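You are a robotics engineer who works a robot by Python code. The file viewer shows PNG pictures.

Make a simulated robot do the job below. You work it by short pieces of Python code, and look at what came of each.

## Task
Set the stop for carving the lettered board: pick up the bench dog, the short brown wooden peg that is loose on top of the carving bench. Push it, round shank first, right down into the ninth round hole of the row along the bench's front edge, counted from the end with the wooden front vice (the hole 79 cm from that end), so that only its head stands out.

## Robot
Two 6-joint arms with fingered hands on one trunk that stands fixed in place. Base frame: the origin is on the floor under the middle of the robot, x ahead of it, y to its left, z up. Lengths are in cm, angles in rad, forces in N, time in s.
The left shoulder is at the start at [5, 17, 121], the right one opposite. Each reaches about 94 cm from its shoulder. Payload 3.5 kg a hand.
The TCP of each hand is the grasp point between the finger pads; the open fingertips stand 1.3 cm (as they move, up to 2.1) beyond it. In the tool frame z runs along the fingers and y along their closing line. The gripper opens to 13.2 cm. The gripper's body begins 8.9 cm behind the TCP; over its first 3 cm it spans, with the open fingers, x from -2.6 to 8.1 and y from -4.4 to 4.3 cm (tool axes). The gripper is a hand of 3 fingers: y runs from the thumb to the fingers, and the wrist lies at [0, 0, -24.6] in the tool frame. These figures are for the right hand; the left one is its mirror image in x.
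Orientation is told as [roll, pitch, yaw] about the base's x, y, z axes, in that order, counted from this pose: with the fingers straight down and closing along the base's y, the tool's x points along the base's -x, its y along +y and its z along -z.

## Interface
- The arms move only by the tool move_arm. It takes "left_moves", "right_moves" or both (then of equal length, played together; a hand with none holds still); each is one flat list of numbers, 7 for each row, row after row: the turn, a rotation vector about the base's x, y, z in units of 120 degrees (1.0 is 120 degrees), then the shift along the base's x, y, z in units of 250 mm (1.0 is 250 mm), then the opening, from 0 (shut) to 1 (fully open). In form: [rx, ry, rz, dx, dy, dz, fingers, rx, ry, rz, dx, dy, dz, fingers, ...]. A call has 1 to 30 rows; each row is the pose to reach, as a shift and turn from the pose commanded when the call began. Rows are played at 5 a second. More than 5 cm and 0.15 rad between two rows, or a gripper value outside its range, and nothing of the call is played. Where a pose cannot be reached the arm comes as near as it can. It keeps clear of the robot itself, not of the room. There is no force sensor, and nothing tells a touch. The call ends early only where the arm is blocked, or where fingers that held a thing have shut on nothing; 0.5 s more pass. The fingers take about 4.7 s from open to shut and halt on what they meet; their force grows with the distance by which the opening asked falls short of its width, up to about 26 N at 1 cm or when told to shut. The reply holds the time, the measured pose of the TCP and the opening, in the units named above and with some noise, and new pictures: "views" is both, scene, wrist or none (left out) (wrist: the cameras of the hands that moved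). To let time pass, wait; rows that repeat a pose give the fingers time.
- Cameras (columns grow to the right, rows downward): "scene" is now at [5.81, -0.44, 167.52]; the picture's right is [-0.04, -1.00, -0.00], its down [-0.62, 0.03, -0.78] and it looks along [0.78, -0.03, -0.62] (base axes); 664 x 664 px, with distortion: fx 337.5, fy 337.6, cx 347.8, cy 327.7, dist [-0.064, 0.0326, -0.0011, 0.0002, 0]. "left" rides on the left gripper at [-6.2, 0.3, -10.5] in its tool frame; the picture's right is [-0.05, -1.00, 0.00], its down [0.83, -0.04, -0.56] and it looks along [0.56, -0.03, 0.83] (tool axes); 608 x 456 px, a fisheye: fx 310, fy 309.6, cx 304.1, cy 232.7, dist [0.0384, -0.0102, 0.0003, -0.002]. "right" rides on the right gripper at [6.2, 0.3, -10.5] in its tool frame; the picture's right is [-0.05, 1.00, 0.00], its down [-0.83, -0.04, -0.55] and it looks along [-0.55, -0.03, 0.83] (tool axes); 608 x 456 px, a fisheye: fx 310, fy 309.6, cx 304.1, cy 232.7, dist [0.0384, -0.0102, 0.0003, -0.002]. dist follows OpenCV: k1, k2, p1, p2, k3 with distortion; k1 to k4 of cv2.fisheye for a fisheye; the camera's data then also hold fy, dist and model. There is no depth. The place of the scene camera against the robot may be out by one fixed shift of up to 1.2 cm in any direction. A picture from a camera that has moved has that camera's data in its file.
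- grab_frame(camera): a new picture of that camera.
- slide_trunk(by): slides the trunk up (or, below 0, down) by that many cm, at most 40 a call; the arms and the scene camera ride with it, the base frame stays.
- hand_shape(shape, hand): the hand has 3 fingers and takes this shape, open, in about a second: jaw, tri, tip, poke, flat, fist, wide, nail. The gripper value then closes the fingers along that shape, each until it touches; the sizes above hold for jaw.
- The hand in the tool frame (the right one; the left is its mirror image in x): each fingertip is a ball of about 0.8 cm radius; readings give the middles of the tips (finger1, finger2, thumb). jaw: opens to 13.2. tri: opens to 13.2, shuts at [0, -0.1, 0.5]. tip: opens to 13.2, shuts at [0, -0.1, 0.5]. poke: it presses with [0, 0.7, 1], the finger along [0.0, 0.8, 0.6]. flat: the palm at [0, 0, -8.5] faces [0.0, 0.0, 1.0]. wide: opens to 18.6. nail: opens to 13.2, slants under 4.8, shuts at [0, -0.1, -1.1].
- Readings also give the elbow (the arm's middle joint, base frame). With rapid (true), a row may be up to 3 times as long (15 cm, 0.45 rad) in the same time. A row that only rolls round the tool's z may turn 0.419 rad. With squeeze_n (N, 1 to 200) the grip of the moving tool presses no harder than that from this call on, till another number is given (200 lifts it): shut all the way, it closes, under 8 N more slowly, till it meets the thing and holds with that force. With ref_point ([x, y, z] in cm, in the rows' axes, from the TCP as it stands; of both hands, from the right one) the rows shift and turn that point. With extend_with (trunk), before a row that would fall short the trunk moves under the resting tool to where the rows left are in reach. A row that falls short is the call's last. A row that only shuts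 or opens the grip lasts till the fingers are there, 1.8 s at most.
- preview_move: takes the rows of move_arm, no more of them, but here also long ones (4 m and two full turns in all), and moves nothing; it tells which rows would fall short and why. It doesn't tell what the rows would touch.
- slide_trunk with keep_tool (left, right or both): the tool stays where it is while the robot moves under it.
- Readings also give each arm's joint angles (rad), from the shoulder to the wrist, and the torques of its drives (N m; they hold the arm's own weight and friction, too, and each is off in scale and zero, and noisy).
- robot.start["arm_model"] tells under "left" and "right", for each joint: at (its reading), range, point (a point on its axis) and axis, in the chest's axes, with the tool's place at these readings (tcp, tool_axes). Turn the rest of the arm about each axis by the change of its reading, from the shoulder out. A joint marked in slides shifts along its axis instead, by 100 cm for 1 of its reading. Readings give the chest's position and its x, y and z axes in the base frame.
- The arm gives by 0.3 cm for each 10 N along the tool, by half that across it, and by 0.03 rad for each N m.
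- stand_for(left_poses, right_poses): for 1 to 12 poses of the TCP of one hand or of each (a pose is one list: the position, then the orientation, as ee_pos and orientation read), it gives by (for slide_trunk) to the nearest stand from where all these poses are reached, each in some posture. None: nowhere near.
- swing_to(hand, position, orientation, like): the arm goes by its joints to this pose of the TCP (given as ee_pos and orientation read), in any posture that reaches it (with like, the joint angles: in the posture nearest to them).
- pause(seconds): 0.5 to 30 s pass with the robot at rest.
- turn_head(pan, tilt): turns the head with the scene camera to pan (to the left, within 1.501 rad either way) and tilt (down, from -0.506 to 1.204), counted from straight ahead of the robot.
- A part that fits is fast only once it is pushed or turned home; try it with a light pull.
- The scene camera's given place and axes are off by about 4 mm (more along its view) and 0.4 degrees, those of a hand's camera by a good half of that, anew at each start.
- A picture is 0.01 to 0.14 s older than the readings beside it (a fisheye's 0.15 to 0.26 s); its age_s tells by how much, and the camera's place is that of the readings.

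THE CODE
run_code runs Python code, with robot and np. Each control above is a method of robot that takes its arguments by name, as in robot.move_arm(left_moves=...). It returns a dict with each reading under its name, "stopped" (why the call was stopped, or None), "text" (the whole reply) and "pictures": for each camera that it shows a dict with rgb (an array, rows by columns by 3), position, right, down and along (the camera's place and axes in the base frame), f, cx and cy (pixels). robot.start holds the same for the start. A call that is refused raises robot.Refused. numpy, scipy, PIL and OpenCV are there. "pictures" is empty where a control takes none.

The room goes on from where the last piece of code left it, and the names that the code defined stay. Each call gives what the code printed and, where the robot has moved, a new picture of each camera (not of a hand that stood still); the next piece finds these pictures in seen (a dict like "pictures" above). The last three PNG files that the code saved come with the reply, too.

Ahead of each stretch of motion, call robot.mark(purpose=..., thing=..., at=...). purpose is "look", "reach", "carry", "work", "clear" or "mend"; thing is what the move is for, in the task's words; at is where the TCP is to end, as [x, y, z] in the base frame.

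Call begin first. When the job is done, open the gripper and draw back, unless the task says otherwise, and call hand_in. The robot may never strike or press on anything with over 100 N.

Request:
begin()

```text
The code runs in /workdir/runs/start0.
time_s: 0.0
left_ee_pos: [60.77, 20.42, 121.73]
left_orientation: [0.002, 0.0, -0.002]
left_width: 13.18
left_shape: jaw
left_fingertips: [[-1.18, 7.41, 0.43], [1.18, 7.42, 0.47], [0.0, -7.49, 0.33]]
left_joint angles: [0.061, 1.998, 0.0, 0.192, 0.0, -1.998, 1.51]
left_joint torques: [-0.18, 12.31, 0.85, 7.77, 0.06, 0.08, -0.1]
left_elbow: [51.83, 20.03, 142.28]
right_ee_pos: [53.55, -40.3, 116.02]
right_orientation: [-0.001, 0.001, 0.001]
right_width: 13.19
right_shape: jaw
right_fingertips: [[1.14, 7.45, 0.51], [-1.23, 7.36, 0.53], [-0.03, -7.48, 0.41]]
right_joint angles: [0.447, 1.923, 0.0, 0.154, 0.0, -1.923, -2.018]
right_joint torques: [-0.52, 12.4, -0.09, 8.73, -0.17, -0.05, -0.12]
right_elbow: [44.99, -36.07, 137.38]
trunk travel left (down, up): [-69.5, 1.5]
chest position: [0.21, 0.05, 121.01]
chest axes: [[1.0, 0.0, -0.001], [0.0, 1.0, 0.0002], [0.001, -0.0002, 1.0]]
head pan, tilt: [-0.042, 0.668]
at 0 s; pictures: scene, right, left
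```

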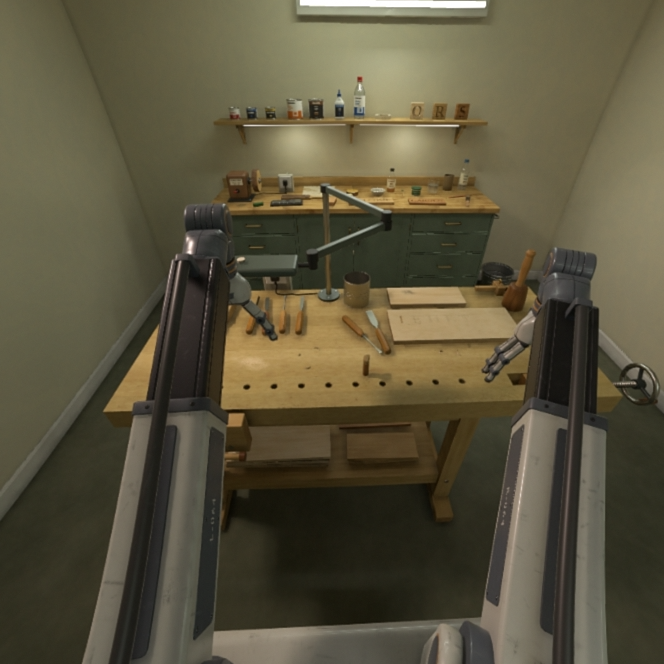

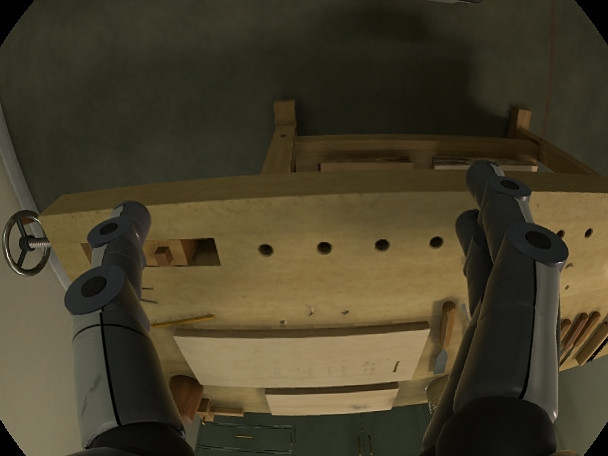

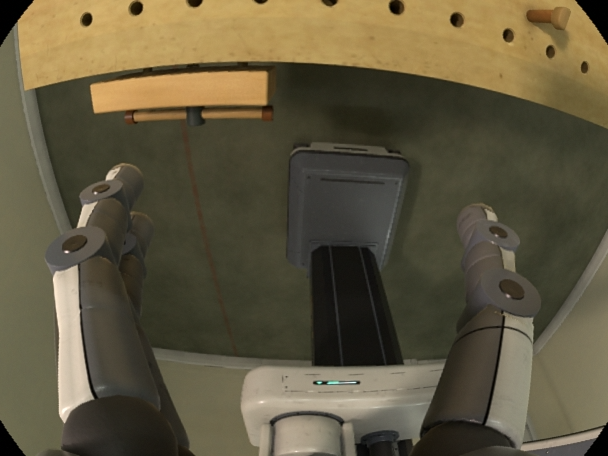

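```python
import cv2, json
from PIL import Image
S=robot.start
print(S.keys())
for k,p in S['pictures'].items():
    print(k,{a:(b if a!='rgb' else b.shape) for a,b in p.items()})
    Image.fromarray(p['rgb']).save(f'start_{k}.png')
print(json.dumps(S['arm_model'],default=str))
def crop(p,x0,y0,x1,y1,s,name):
    im=Image.fromarray(p['rgb']).crop((x0,y0,x1,y1)).resize(((x1-x0)*s,(y1-y0)*s),Image.BICUBIC); im.save(name)
crop(S['pictures']['scene'],200,260,560,460,4,'a.png')
crop(S['pictures']['left'],0,0,608,150,3,'b.png')
crop(S['pictures']['scene'],330,335,410,395,12,'c.png')
```

```text
dict_keys(['stopped', 'text', 'time_s', 'left_ee_pos', 'left_orientation', 'left_width', 'left_shape', 'left_fingertips', 'left_joint angles', 'left_joint torques', 'left_elbow', 'right_ee_pos', 'right_orientation', 'right_width', 'right_shape', 'right_fingertips', 'right_joint angles', 'right_joint torques', 'right_elbow', 'trunk travel left (down, up)', 'chest position', 'chest axes', 'head pan, tilt', 'pictures', 'arm_model'])
scene {'position': array([  5.81,  -0.44, 167.52]), 'right': array([-4.110e-02, -9.992e-01, -2.000e-04]), 'down': array([-0.62  ,  0.0257, -0.7842]), 'along': array([ 0.7835, -0.0321, -0.6205]), 'f': 337.5, 'cx': 347.8, 'cy': 327.7, 'fy': 337.6, 'dist': array([-0.064 ,  0.0326, -0.0011,  0.0002,  0.    ]), 'model': 'radial', 'age_s': 0.051, 'rgb': (664, 664, 3)}
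right {'position': array([ 47.5 , -39.84, 126.44]), 'right': array([5.100e-02, 9.987e-01, 1.000e-04]), 'down': array([ 0.8309, -0.0426,  0.5547]), 'along': array([ 0.554 , -0.0283, -0.832 ]), 'f': 310.0, 'cx': 304.1, 'cy': 232.7, 'fy': 309.6, 'dist': array([ 0.0384, -0.0102,  0.0003, -0.002 ]), 'model': 'fisheye', 'age_s': 0.192, 'rgb': (456, 608, 3)}
left {'position': array([ 67.01,  20.71, 132.15]), 'right': array([ 0.0528, -0.9986,  0.    ]), 'down': array([-0.8304, -0.0439,  0.5556]), 'along': array([-0.5547, -0.0293, -0.8315]), 'f': 310.0, 'cx': 304.1, 'cy': 232.7, 'fy': 309.6, 'dist': array([ 0.0384, -0.0102,  0.0003, -0.002 ]), 'model': 'fisheye', 'age_s': 0.188, 'rgb': (456, 608, 3)}
{"left": {"at": [0.06161, 1.9984, 0.0, 0.19251, 0.0, -1.99823, 1.50919], "range": [[-1.8675, 1.8675], [0.66323, 2.40855], [0.0, 0.0], [0.0, 0.27925], [-2.86234, 2.86234], [-2.00713, 2.00713], [-3.00197, 3.00197]], "point": [[4.9, 17.03, -12.92], [4.88, 17.03, 0.08], [32.12, 18.71, 12.54], [51.42, 19.9, 21.37], [51.42, 19.9, 21.37], [60.5, 20.46, 25.53], [60.5, 20.46, 19.03]], "axis": [[-0.001, 0.0002, 1.0], [0.0615, -0.9981, 0.0003], [0.0, 0.0, 0.0], [0.9079, 0.0561, 0.4155], [-0.9079, -0.0561, -0.4155], [0.0615, -0.9981, 0.0003], [-0.0011, 0.0002, 1.0]], "slides": [false, false, false, true, false, false, false], "tcp": [60.52, 20.46, 0.89], "tool_axes": [[-1.0, 0.0001, -0.0011], [0.0001, 1.0, -0.0002], [0.0011, -0.0002, -1.0]]}, "right": {"at": [0.44593, 1.92335, 0.0, 0.15324, -0.00017, -1.923, -2.01708], "range": [[-1.8675, 1.8675], [0.66323, 2.40855], [0.0, 0.0], [0.0, 0.27925], [-2.86234, 2.86234], [-2.00713, 2.00713], [-3.00197, 3.00197]], "point": [[4.9, -16.97, -12.92], [4.88, -16.97, 0.08], [30.27, -29.11, 10.47], [44.94, -36.12, 16.47], [44.94, -36.12, 16.47], [53.4, -40.17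, 19.93], [53.41, -40.18, 13.43]], "axis": [[0.001, -0.0002, -1.0], [-0.4314, -0.9022, -0.0002], [0.0, 0.0, 0.0], [0.8463, -0.4047, 0.3462], [0.8463, -0.4047, 0.3462], [-0.4314, -0.9022, -0.0001], [0.0013, -0.0005, -1.0]], "slides": [false, false, false, true, false, false, false], "tcp": [53.43, -40.18, -4.7], "tool_axes": [[-1.0, -0.0003, -0.0013], [-0.0003, 1.0, -0.0005], [0.0013, -0.0005, -1.0]]}}
at 0 s; pictures: a.png, b.png, c.png
```

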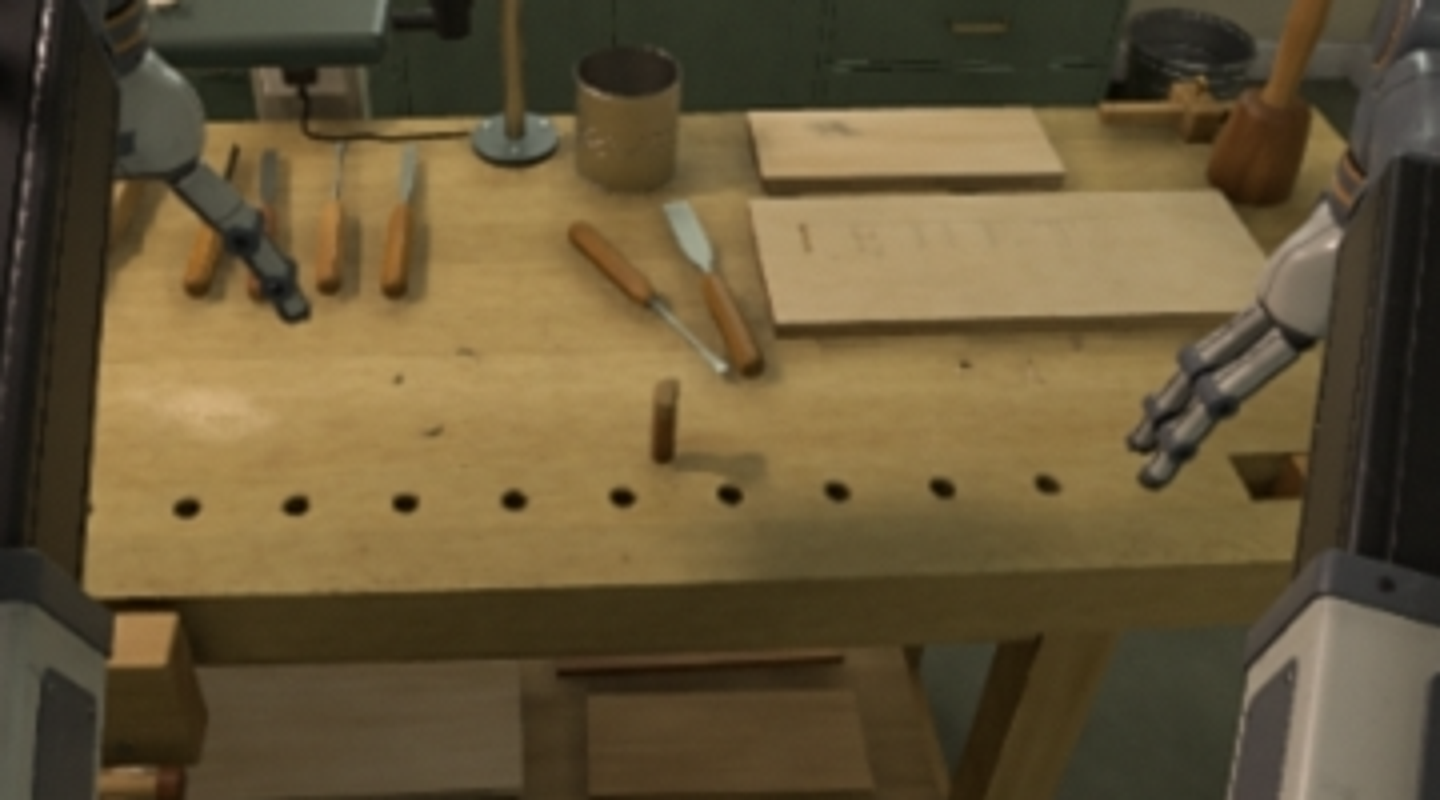

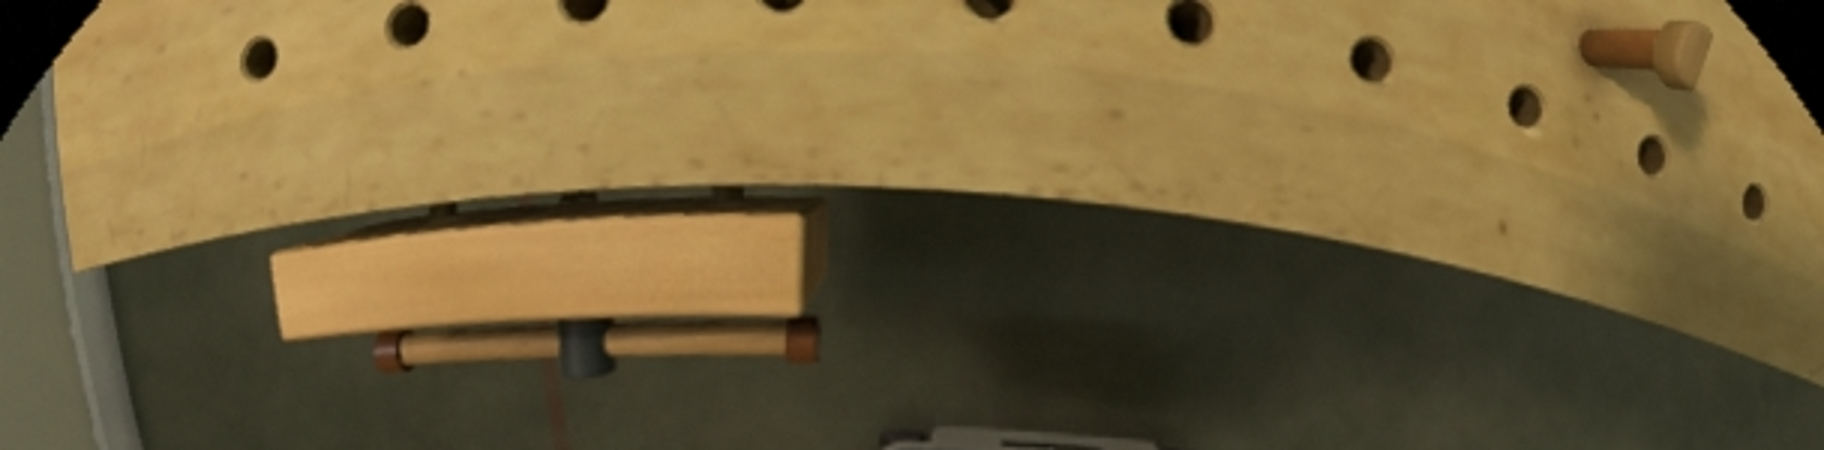

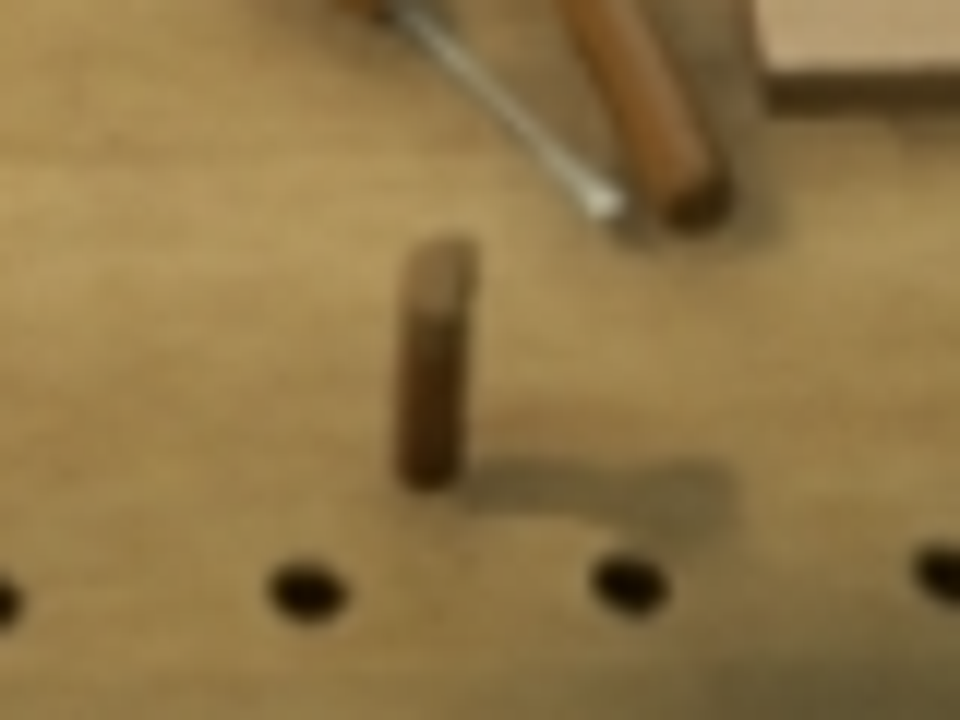

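```python
from scipy.spatial.transform import Rotation as Rot
from scipy.optimize import least_squares
def K(p): return np.array([[p['f'],0,p['cx']],[0,p.get('fy',p['f']),p['cy']],[0,0,1.]])
def Rc(p):
    M=np.array([p['right'],p['down'],p['along']],float).T
    u,s,vt=np.linalg.svd(M); return u@vt
def ray(p,uv):
    a=np.array(uv,float).reshape(-1,1,2)
    if p['model']=='fisheye': n=cv2.fisheye.undistortPoints(a,K(p),np.array(p['dist'],float))
    else: n=cv2.undistortPointsIter(a,K(p),np.array(p['dist'],float),None,None,(3,100,1e-9))
    n=n.reshape(-1,2); d=np.c_[n,np.ones(len(n))]@Rc(p).T
    d/=np.linalg.norm(d,axis=1)[:,None]
    return d if np.ndim(uv)>1 else d[0]
def proj(p,X):
    X=np.array(X,float); one=X.ndim==1
    c=(X.reshape(-1,3)-p['position'])@Rc(p)
    if p['model']=='fisheye':
        r=np.hypot(c[:,0],c[:,1]); th=np.arctan2(r,c[:,2]); k=p['dist']
        td=th*(1+k[0]*th**2+k[1]*th**4+k[2]*th**6+k[3]*th**8)
        uv=np.c_[p['f']*td*c[:,0]/r+p['cx'],p['fy']*td*c[:,1]/r+p['cy']]
    else:
        uv=cv2.projectPoints(c,np.zeros(3),np.zeros(3),K(p),np.array(p['dist'],float))[0].reshape(-1,2)
    return uv[0] if one else uv
def onz(p,uv,z):
    d=ray(p,uv); o=np.array(p['position'],float)
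    if d.ndim==1: return o+d*(z-o[2])/d[2]
    return o+d*((z-o[2])/d[:,2])[:,None]
def tri(obs):
    A=np.zeros((3,3));b=np.zeros(3)
    for p,uv in obs:
        d=ray(p,uv);M=np.eye(3)-np.outer(d,d);A+=M;b+=M@p['position']
    X=np.linalg.solve(A,b)
    return X,[np.round(proj(p,X)-uv,1) for p,uv in obs]
def blob(p,uv,r=9):
    g=p['rgb'].astype(float).mean(2); u,v=int(round(uv[0])),int(round(uv[1]))
    y0=max(0,v-r);x0=max(0,u-r)
    w=g[y0:v+r+1,x0:u+r+1]; bg=np.percentile(w,70)
    m=np.clip((bg*0.9-w)/(bg*0.3),0,1)
    yy,xx=np.mgrid[:w.shape[0],:w.shape[1]]
    return np.array([(m*xx).sum()/m.sum()+x0,(m*yy).sum()/m.sum()+y0])
np.set_printoptions(precision=2,suppress=True,linewidth=150)
P=S['pictures'];ps,pl,pr=P['scene'],P['left'],P['right']
sh=[blob(ps,(200+x/4-.4,260+y/4-.4),6) for x,y in [(187,508),(295,505),(404,503),(513,500),(622,497),(730,494),(837,491),(942,488),(1047,484)]]
lh={1:(86,19),2:(136,8),6:(396,7),7:(457,19),8:(508,35),9:(550,51),10:(584,67)}
lh={k:blob(pl,v,10) for k,v in lh.items()}
rh=[blob(pr,v,11) for v in [(265,250),(324,248),(382,245),(436,242)]]
for z in [85,88,90,92]:
    print(z); print(onz(ps,sh,z)[:,:2].T); print(onz(pl,list(lh.values()),z)[:,:2].T); print(onz(pr,rh,z)[:,:2].T)
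    print('corner',onz(pl,(24.5,90),z),onz(ps,(106,412),z))
```

```text
85
[[ 80.54  80.54  80.46  80.42  80.38  80.69  79.79  79.67  80.13]
 [ 29.52  20.64  11.75   2.94  -5.9  -14.87 -23.39 -32.21 -41.06]]
[[ 74.6   74.63  74.62  74.71  74.74  74.99  74.59]
 [ 55.88  46.33   8.09  -1.46 -11.04 -20.83 -30.09]]
[[ 78.17  78.24  78.05  78.05]
 [-47.91 -38.08 -28.33 -18.52]]
corner [64.92 73.02 85.  ] [71.46 70.9  85.  ]
88
[[ 77.82  77.83  77.75  77.71  77.67  77.97  77.1   76.98  77.43]
 [ 28.43  19.88  11.31   2.82  -5.7  -14.35 -22.55 -31.06 -39.59]]
[[ 74.12  74.15  74.14  74.22  74.25  74.48  74.11]
 [ 53.64  44.7    8.89  -0.05  -9.02 -18.18 -26.85]]
[[ 75.95  76.01  75.84  75.84]
 [-47.32 -38.2  -29.17 -20.06]]
corner [65.05 69.69 88.  ] [69.07 68.31 88.  ]
90
[[ 76.01  76.01  75.94  75.9   75.86  76.15  75.3   75.19  75.63]
 [ 27.7   19.37  11.01   2.73  -5.57 -14.   -22.   -30.29 -38.6 ]]
[[ 73.8   73.83  73.82  73.9   73.92  74.14  73.79]
 [ 52.15  43.61   9.43   0.89  -7.67 -16.42 -24.7 ]]
[[ 74.47  74.53  74.37  74.37]
 [-46.93 -38.29 -29.72 -21.09]]
corner [65.14 67.47 90.  ] [67.48 66.58 90.  ]
92
[[ 74.2   74.2   74.13  74.09  74.05  74.34  73.51  73.4   73.83]
 [ 26.98  18.86  10.72   2.65  -5.43 -13.65 -21.44 -29.52 -37.62]]
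[[ 73.48  73.5   73.49  73.57  73.59  73.81  73.47]
 [ 50.66  42.53   9.97   1.83  -6.32 -14.66 -22.55]]
[[ 72.99  73.05  72.89  72.89]
 [-46.54 -38.37 -30.28 -22.12]]
corner [65.23 65.25 92.  ] [65.89 64.85 92.  ]
at 0 s; pictures: none, as the robot has not moved
```

```python
def gf(cam):
    r=robot.grab_frame(camera=cam)
    return r['pictures'][cam]
def avg(cam,n=6):
    L=[gf(cam) for _ in range(n)]
    p=dict(L[0]); p['rgb']=np.mean([l['rgb'].astype(float) for l in L],0).round().astype(np.uint8)
    for k in ['position','right','down','along']: p[k]=np.mean([l[k] for l in L],0)
    print(cam,'pos',p['position'],'sd',np.std([l['position'] for l in L],0),np.std([l['along'] for l in L],0)*1000)
    return p
ps,pl,pr=avg('scene'),avg('left'),avg('right')
def crop(p,x0,y0,x1,y1,s,name,gain=1.0,pts=None):
    a=np.clip(p['rgb'].astype(float)*gain,0,255).astype(np.uint8)
    im=np.array(Image.fromarray(a).crop((x0,y0,x1,y1)).resize(((x1-x0)*s,(y1-y0)*s),Image.LANCZOS))
    if pts is not None:
        for u,v in pts: cv2.circle(im,(int(round((u-x0+.5)*s-.5)),int(round((v-y0+.5)*s-.5))),1,(0,255,255),-1)
    Image.fromarray(im).save(name)
crop(ps,345,345,395,395,18,'a.png',1.4)
crop(pl,495,0,595,75,12,'b.png',1.2)
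crop(pr,400,180,608,360,5,'c.png',1.6)
```

```text
scene pos [  5.81  -0.44 167.52] sd [0. 0. 0.] [0. 0. 0.]
left pos [ 67.01  20.71 132.15] sd [0. 0. 0.] [0. 0. 0.]
right pos [ 47.5  -39.84 126.44] sd [0. 0. 0.] [0. 0. 0.]
at 0 s; pictures: a.png, b.png, c.png
```

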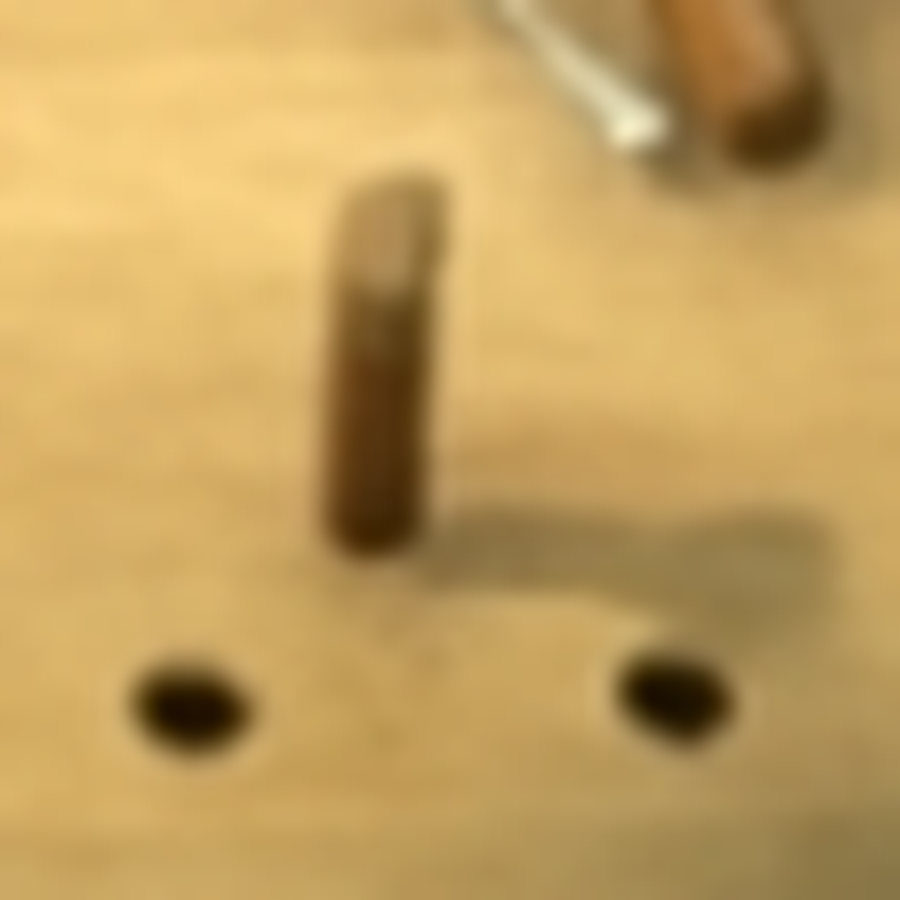

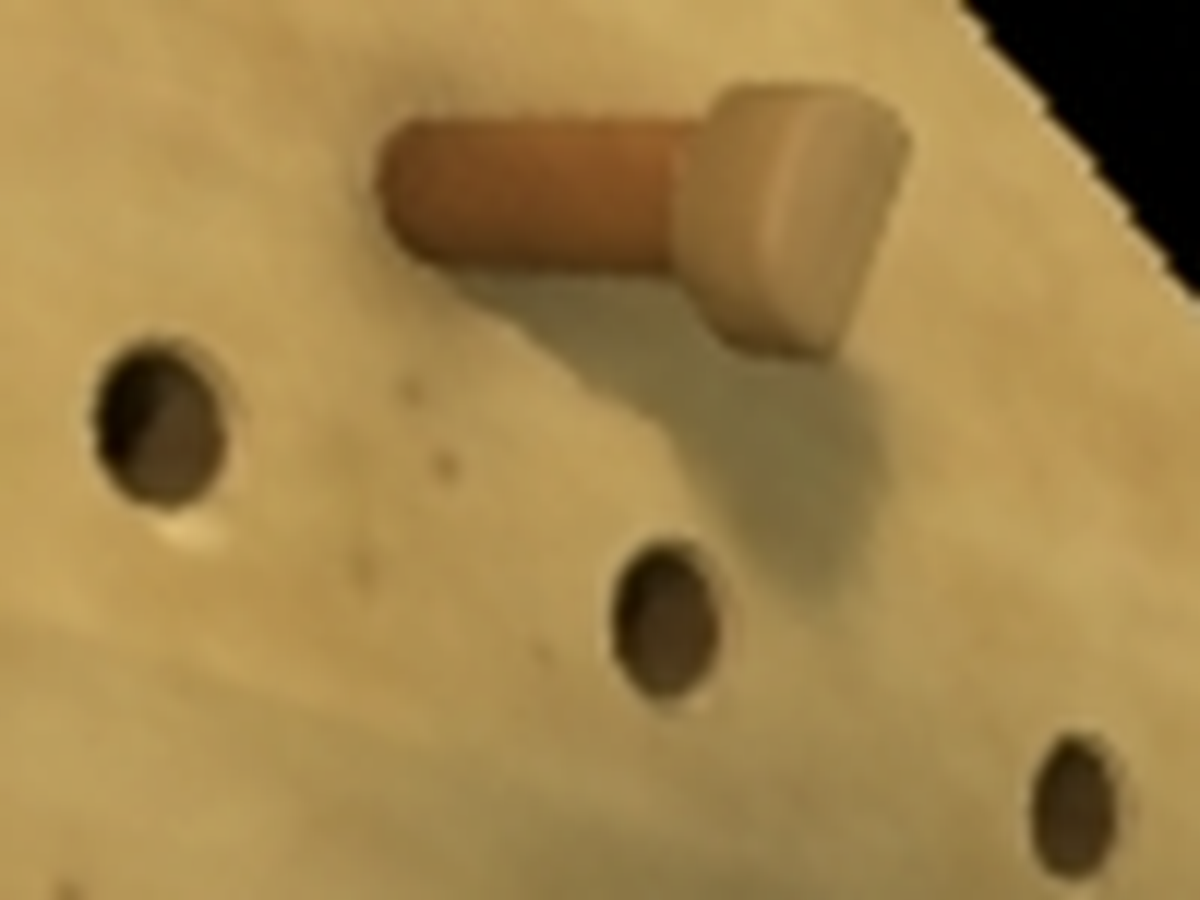

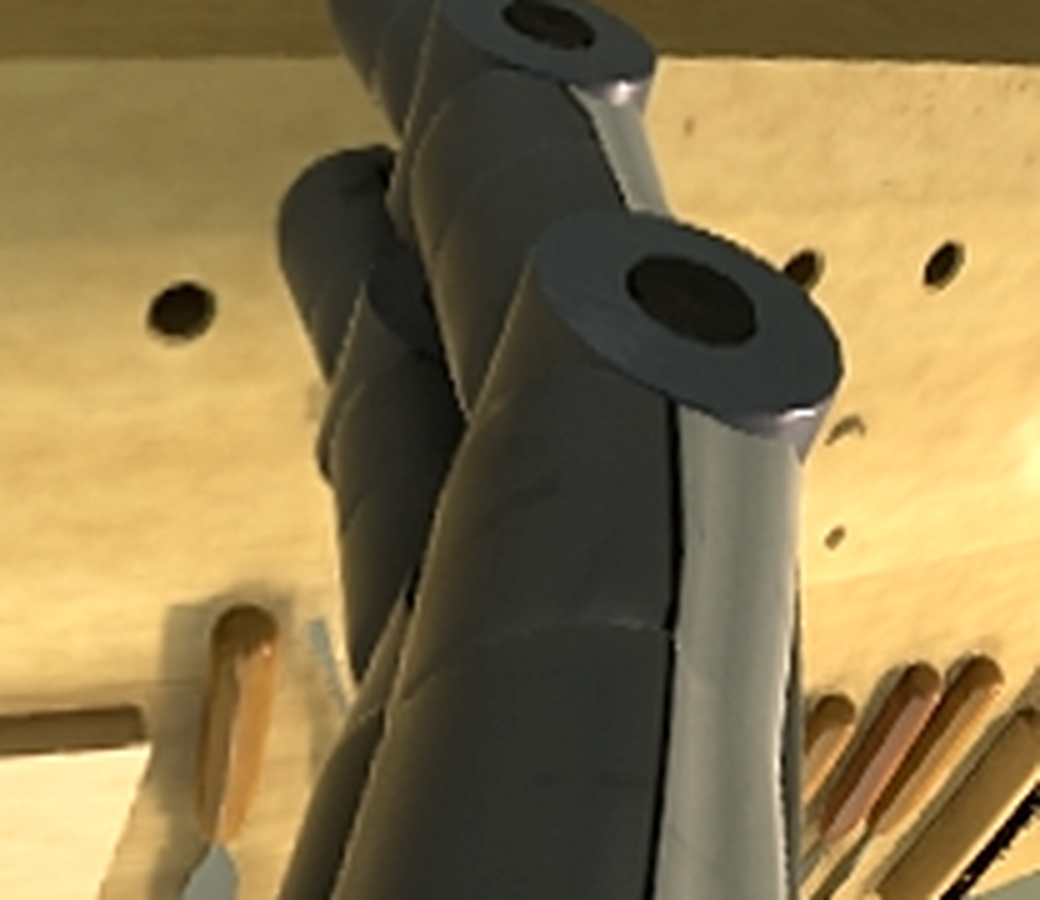

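```python
def L(x,y): return np.array([495+(x+.5)/12-.5,(y+.5)/12-.5])
def Sx(x,y): return np.array([345+(x+.5)/18-.5,345+(y+.5)/18-.5])
zb=92.7
print('holes L',onz(pl,[L(160,425),L(667,620),L(1075,805)],zb))
print('hole9 dia L',np.linalg.norm(onz(pl,L(667,541),zb)-onz(pl,L(667,699),zb)),np.linalg.norm(onz(pl,L(613,620),zb)-onz(pl,L(720,620),zb)))
print('holes S',onz(ps,[Sx(190,705),Sx(675,695)],zb))
print('holes 1,2', onz(pl,[lh[1],lh[2]],zb),'corner',onz(pl,(24.5,90),zb))
print('foot',onz(pl,L(430,190),zb),onz(ps,Sx(372,520),zb))
print('top',tri([(pl,L(835,222)),(ps,Sx(388,238))]))
print('foot',tri([(pl,L(430,190)),(ps,Sx(372,520))]))
print('h9',tri([(pl,L(667,620)),(ps,Sx(675,695))]))
foot=onz(pl,L(430,190),zb)
for h in [4,5,6,7,8]:
    print(h,(proj(pl,foot+[0,0,h])-[495,0]+.5)*12,(proj(ps,onz(ps,Sx(372,520),zb)+[0,0,h])-345+.5)*18)
print('shank dia',np.arccos(ray(pl,L(600,119))@ray(pl,L(600,272)))*np.linalg.norm(foot+[0,0,3]-pl['position']))
print('top outline',onz(pl,[L(908,140),L(832,355),L(790,335),L(765,250),L(795,150),L(850,90)],zb+7))
def ori(tilt,yaw=0): return [0,-tilt,yaw]
for t in [0,.1,.2,.3,.4,.5]:
    print(t,robot.stand_for(right_poses=[[77.6,-9,99.5]+ori(t),[77.6,-9,104]+ori(t),[73.3,-13.8,94]+ori(t)])['text'])
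```

```text
holes L [[ 73.46  -5.85  92.7 ]
 [ 73.48 -13.88  92.7 ]
 [ 73.54 -21.89  92.7 ]]
hole9 dia L 1.969779448295463 1.844733697327024
holes S [[ 73.52  -5.37  92.7 ]
 [ 73.4  -13.36  92.7 ]]
holes 1,2 [[73.36 50.14 92.7 ]
 [73.39 42.15 92.7 ]] corner [65.26 64.48 92.7 ]
foot [77.44 -9.21 92.7 ] [77.58 -8.69 92.7 ]
top (array([ 76.98,  -8.75, 100.05]), [array([-1.2,  0.4]), array([ 0.3, -0.5])])
foot (array([77.23, -8.71, 93.2 ]), [array([-0.7,  0.3]), array([ 0.2, -0.3])])
h9 (array([ 73.32, -13.43,  93.  ]), [array([-1. ,  0.3]), array([ 0.3, -0.5])])
4 [650.21 193.56] [380.33 351.73]
5 [709.59 195.46] [382.34 308.19]
6 [770.87 197.91] [384.38 264.1 ]
7 [834.09 200.98] [386.45 219.43]
8 [899.31 204.72] [388.53 174.18]
shank dia 1.7515064912095486
top outline [[ 78.51 -10.19  99.7 ]
 [ 75.81  -9.46  99.7 ]
 [ 75.8   -8.83  99.7 ]
 [ 76.55  -8.33  99.7 ]
 [ 77.76  -8.58  99.7 ]
 [ 78.71  -9.27  99.7 ]]
0 by: None
0.1 by: None
0.2 by: None
0.3 by: None
0.4 by: 0.0
0.5 by: 0.0
at 0 s; pictures: scene
```

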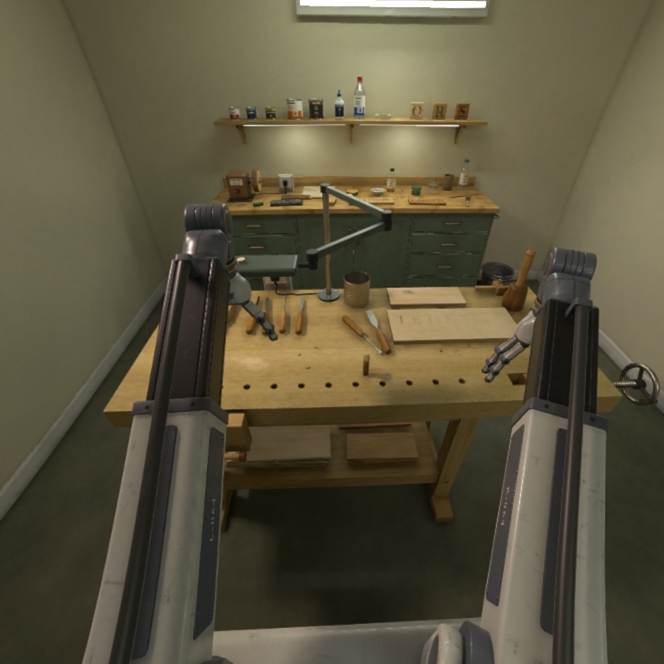

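```python
R0=np.diag([-1.,1,-1])
def RO(o): return Rot.from_euler('xyz',o)
cmd={'p':np.array(S['right_ee_pos'],float),'R':RO([0,0,0]),'g':1.0}
def row(p,R,g):
    return list((R*cmd['R'].inv()).as_rotvec()/np.radians(120))+list((np.array(p)-cmd['p'])/25)+[float(g)]
for t in [.12,.16,.2,.25,.3]:
    rows=row([76,-8.6,107],RO(ori(t,-.26)),.5)+row([77.5,-9,99.5],RO(ori(t,-.26)),.5)+row([77.5,-9,102],RO(ori(t,-.26)),.5)+row([73.4,-13.8,101],RO(ori(t,0)),.5)+row([73.4,-13.8,94],RO(ori(t,0)),.5)
    print(t,robot.preview_move(right_moves=rows)['text'])
```

```text
0.12 right hand would fall short: row 2, 3 (row 2: joint 3 at its end (1 is at the shoulder); short by 1.9 cm and 0.0 rad; another posture of the arm reaches the last pose; with extend_with the robot looks for a place from which the rows are in reach)
right fingertips at the last pose, as now bent (base frame): [[72.3, -6.3, 93.5], [74.6, -6.3, 93.8], [73.4, -21.2, 93.8]]
0.16 every row is in reach
right fingertips at the last pose, as now bent (base frame): [[72.3, -6.3, 93.5], [74.7, -6.3, 93.9], [73.5, -21.2, 93.8]]
0.2 every row is in reach
right fingertips at the last pose, as now bent (base frame): [[72.3, -6.3, 93.4], [74.7, -6.3, 93.9], [73.5, -21.2, 93.8]]
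0.25 every row is in reach
right fingertips at the last pose, as now bent (base frame): [[72.4, -6.3, 93.4], [74.7, -6.3, 94.0], [73.5, -21.2, 93.8]]
0.3 every row is in reach
right fingertips at the last pose, as now bent (base frame): [[72.4, -6.3, 93.3], [74.7, -6.3, 94.1], [73.5, -21.2, 93.8]]
at 0 s; pictures: scene
```

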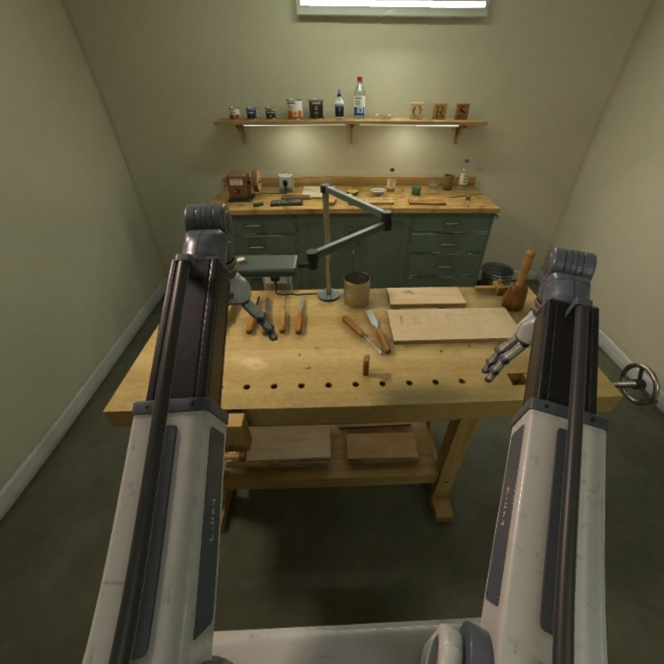

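```python
from scipy.spatial.transform import Slerp
log=[]
def play(poses,**kw):
    rows=[]
    for p,R,g in poses: rows+=row(p,R,g)
    r=robot.move_arm(right_moves=rows,**kw)
    cmd['p'],cmd['R'],cmd['g']=np.array(poses[-1][0],float),poses[-1][1],poses[-1][2]
    log.append(r)
    print('stopped',r['stopped'])
    print('\n'.join(l for l in r['text'].split('\n') if not l.startswith('left')))
    return r
def path(p,R,g,n,via=None):
    p=np.array(p,float);p0=cmd['p'];sl=Slerp([0,1],Rot.concatenate([cmd['R'],R]))
    via=(p+p0)/2 if via is None else np.array(via,float)
    out=[]
    for i in range(1,n+1):
        s=i/n; s=min(1,s*s*(3-2*s))
        out.append(((1-s)**2*p0+2*s*(1-s)*via+s*s*p,sl(s),cmd['g']+(g-cmd['g'])*i/n))
    return out
T=.19
pre=[76.2,-8.65,105.5]
robot.mark(purpose='reach',thing='bench dog',at=pre)
r=play(path(pre,RO(ori(T,-.26)),.42,18,via=[68,-18,114]))
```

```text
stopped None
time_s: 4.8
right_ee_pos: [76.0, -8.53, 105.68]
right_orientation: [-0.006, -0.187, -0.256]
right_width: 5.4
right_shape: jaw
right_fingertips: [[1.21, 3.53, 0.62], [-1.18, 3.47, 0.58], [0.07, -3.72, 0.47]]
right_joint angles: [-0.145, 1.705, 0.0, 0.258, -0.077, -1.534, -1.173]
right_joint torques: [-0.33, 15.96, -0.2, 3.09, -0.21, 0.09, -0.12]
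right_elbow: [61.84, -8.9, 128.89]
right joints allow a turn about the tool's z of: [4.189, -1.745]
trunk travel left (down, up): [-69.5, 1.5]
chest position: [0.23, 0.1, 121.01]
chest axes: [[1.0, 0.0, -0.0011], [0.0, 1.0, -0.0002], [0.0011, 0.0002, 1.0]]
head pan, tilt: [-0.042, 0.668]
at 5 s; pictures: scene, right
```

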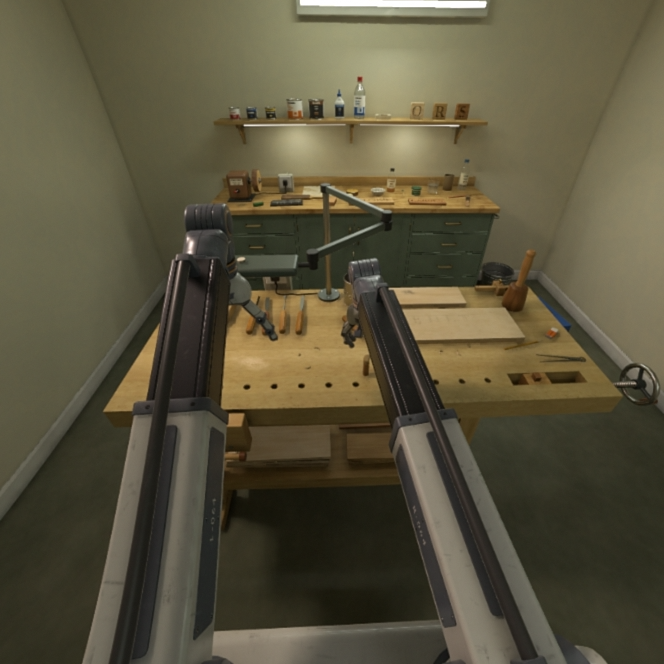

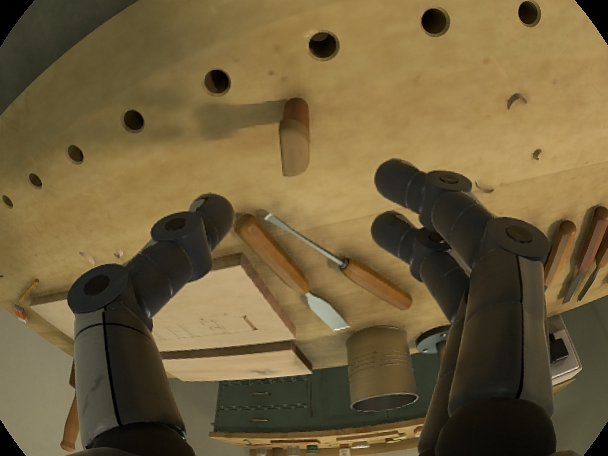

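```python
p1=avg('right'); l1=avg('left')
print(p1['right'],p1['down'],p1['along'],seen['right']['position'],r['pictures'].keys())
crop(p1,255,85,335,190,10,'a.png',1.5)
crop(p1,190,20,350,110,8,'b.png',1.5)
hh=[(529,13),(435,22),(323,45),(217,82),(133,121),(75,154),(35,180),(8,201)]
print(onz(p1,hh,92.7))
```

```text
right pos [ 68.43  -6.1  114.73] sd [0. 0. 0.] [0. 0. 0.]
left pos [ 67.    20.66 132.13] sd [0. 0. 0.] [0. 0. 0.]
[0.3  0.95 0.  ] [ 0.68 -0.22  0.7 ] [ 0.67 -0.21 -0.71] [ 68.43  -6.1  114.73] dict_keys([])
[[ 72.62   9.95  92.7 ]
 [ 72.66   1.98  92.7 ]
 [ 72.59  -5.99  92.7 ]
 [ 72.63 -13.91  92.7 ]
 [ 72.63 -21.94  92.7 ]
 [ 72.62 -29.82  92.7 ]
 [ 72.57 -37.68  92.7 ]
 [ 72.68 -45.46  92.7 ]]
at 5 s; pictures: a.png, b.png
```

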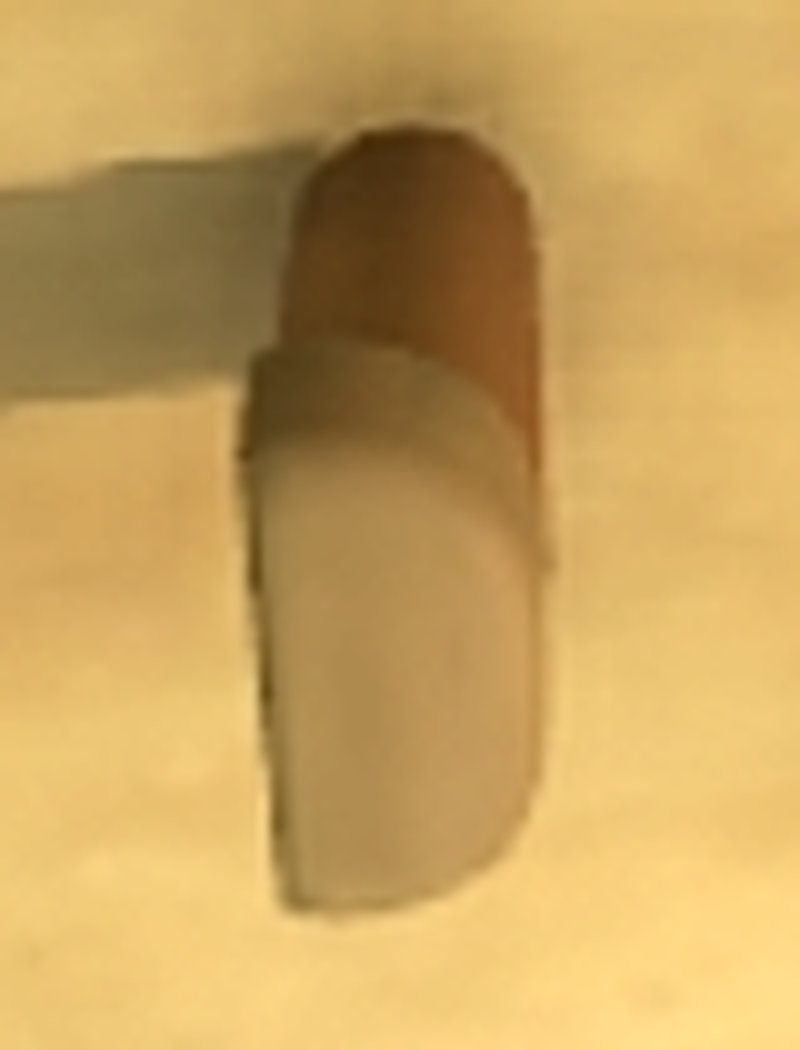

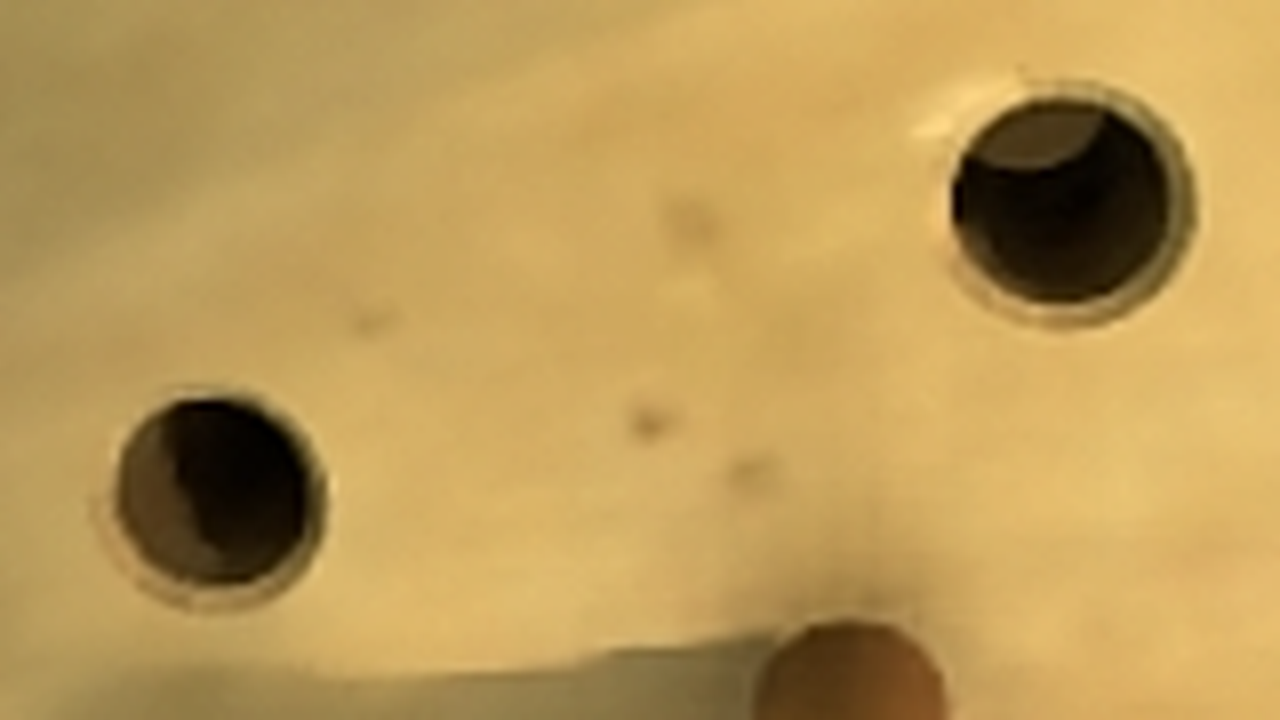

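```python
def tool(r): return np.array(r['right_ee_pos'],float),RO(r['right_orientation']).as_matrix()@R0
def ball(p,c,rad=.8,n=40):
    d=c-p['position'];D=np.linalg.norm(d);d=d/D
    a=np.cross(d,[0,0,1.]);a/=np.linalg.norm(a);b=np.cross(d,a)
    t=np.linspace(0,2*np.pi,n,endpoint=False)
    return proj(p,c+rad*(np.outer(np.cos(t),a)+np.outer(np.sin(t),b)))
r1=r
t,R=tool(r1)
print('cam in tool',(p1['position']-t)@R, R.T@Rc(p1)*100)
t0,R_0=tool(S); print((pr['position']-t0)@R_0, R_0.T@Rc(pr)*100)
pts=np.vstack([ball(p1,t+R@np.array(f)) for f in r1['right_fingertips']])
crop(p1,170,140,450,280,5,'a.png',2,pts)
pts=np.vstack([ball(pr,t0+R_0@np.array(f)) for f in S['right_fingertips']])
crop(pr,90,140,530,280,4,'b.png',2,pts)
def A(x,y): return np.array([255+(x+.5)/10-.5,85+(y+.5)/10-.5])
print('corner near',tri([(p1,A(245,455)),(pl,L(832,355))]))
print('corner far',tri([(p1,A(282,910)),(pl,L(908,135))]))
print('foot',onz(p1,[A(415,127),A(297,215),A(534,230)],92.7))
for z in [99.3,99.7,100.1]: print(z,onz(p1,[A(245,455),A(282,910),A(545,680),A(340,440),A(350,917)],z).T)
```

```text
cam in tool [  6.12   0.37 -10.37] [[ -5.25 -83.04 -55.46]
 [ 99.86  -4.4   -2.87]
 [ -0.06 -55.54  83.16]]
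[  6.06   0.46 -10.41] [[ -5.21 -83.03 -55.48]
 [ 99.86  -4.39  -2.8 ]
 [ -0.11 -55.55  83.15]]
corner near (array([75.54, -9.71, 99.18]), [array([0.7, 7.3]), array([-1.7,  2.4])])
corner far (array([ 78.52, -10.64,  98.93]), [array([-0.2,  5.3]), array([-1.7,  1.5])])
foot [[75.74 -8.94 92.7 ]
 [76.12 -9.99 92.7 ]
 [76.78 -8.36 92.7 ]]
99.3 [[ 75.05  77.93  76.91  75.13  78.11]
 [ -9.56 -10.39  -8.44  -9.04 -10.02]
 [ 99.3   99.3   99.3   99.3   99.3 ]]
99.7 [[ 74.88  77.68  76.69  74.95  77.85]
 [ -9.47 -10.28  -8.38  -8.97  -9.92]
 [ 99.7   99.7   99.7   99.7   99.7 ]]
100.1 [[ 74.71  77.44  76.47  74.78  77.6 ]
 [ -9.38 -10.17  -8.32  -8.89  -9.82]
 [100.1  100.1  100.1  100.1  100.1 ]]
at 5 s; pictures: a.png, b.png
```

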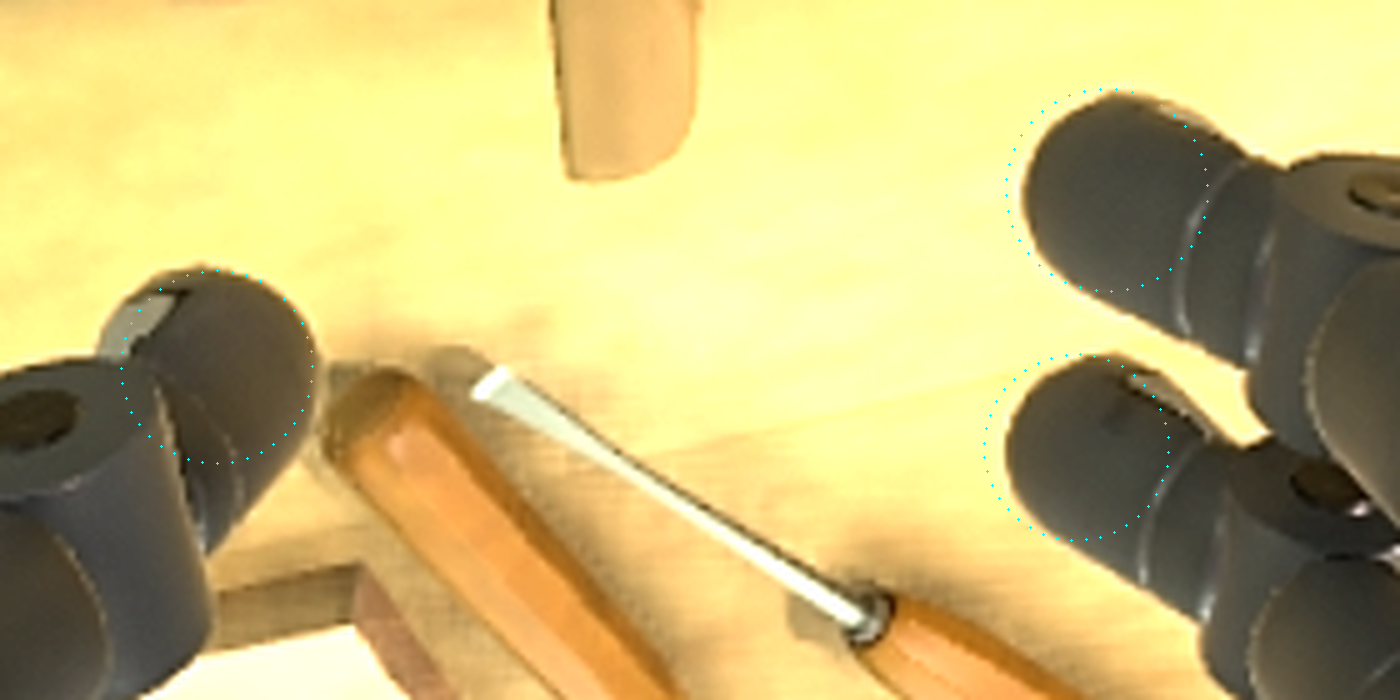

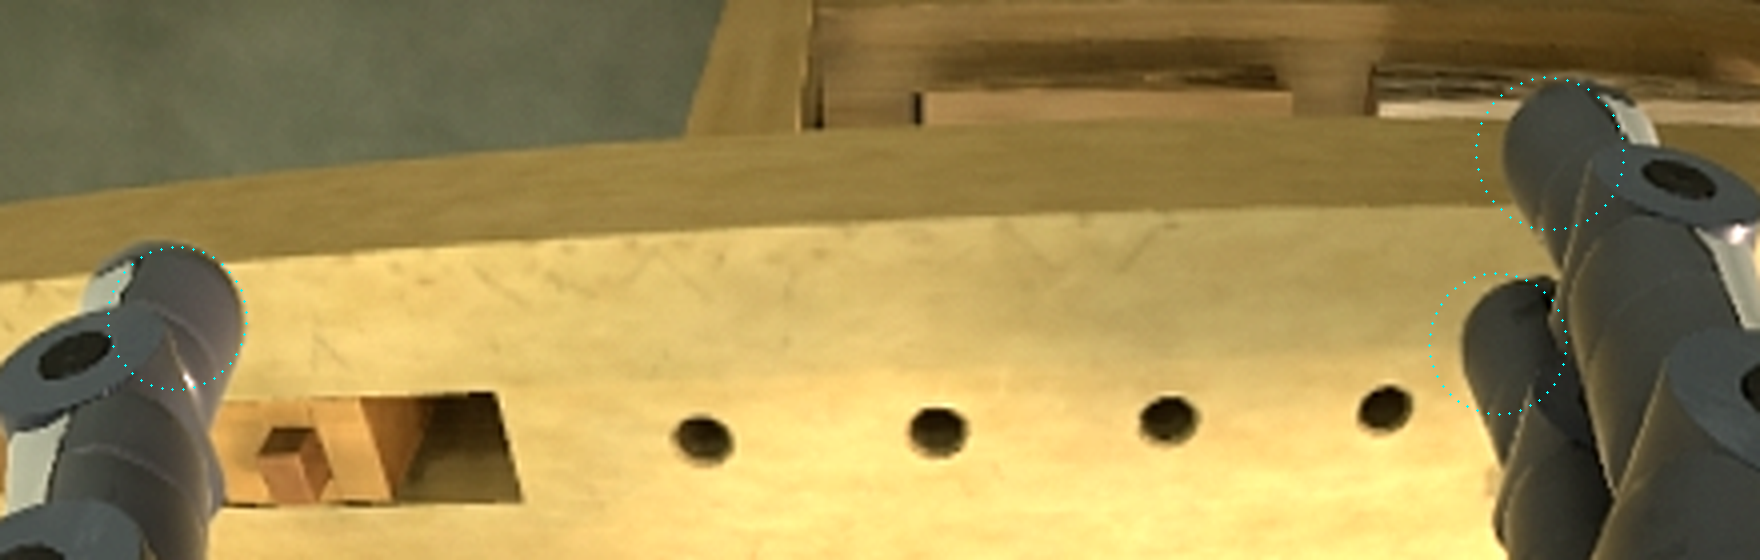

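```python
g=[76.57,-9.42,99.27]
robot.mark(purpose='reach',thing='bench dog',at=g)
r2=play(path(g,RO(ori(T,-.28)),.28,7))
p2=avg('right');l2=avg('left')
t,R=tool(r2)
print('tips',np.array([t+R@np.array(f) for f in r2['right_fingertips']]))
crop(p2,200,90,410,270,5,'a.png',1.6)
crop(l2,495,0,608,85,10,'b.png',1.4)
```

```text
stopped None
time_s: 6.6
right_ee_pos: [76.51, -9.28, 99.38]
right_orientation: [-0.003, -0.192, -0.274]
right_width: 3.7
right_shape: jaw
right_fingertips: [[1.21, 2.7, 0.55], [-1.26, 2.71, 0.62], [-0.03, -2.78, 0.41]]
right_joint angles: [-0.134, 1.611, 0.0, 0.255, -0.08, -1.435, -1.159]
right_joint torques: [-0.2, 15.68, -0.05, 0.54, -0.22, 0.15, -0.13]
right_elbow: [61.93, -9.32, 123.35]
right joints allow a turn about the tool's z of: [4.014, -1.745]
trunk travel left (down, up): [-69.5, 1.5]
chest position: [0.24, 0.1, 121.01]
chest axes: [[1.0, 0.0, -0.0012], [0.0, 1.0, -0.0002], [0.0012, 0.0002, 1.0]]
head pan, tilt: [-0.042, 0.668]
right pos [ 68.88  -6.76 108.41] sd [0. 0. 0.] [0. 0. 0.]
left pos [ 67.    20.66 132.13] sd [0. 0. 0.] [0. 0. 0.]
tips [[ 76.2   -6.39  98.6 ]
 [ 78.55  -7.04  99.  ]
 [ 75.86 -11.99  98.99]]
at 7 s; pictures: scene, right, a.png, b.png
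```

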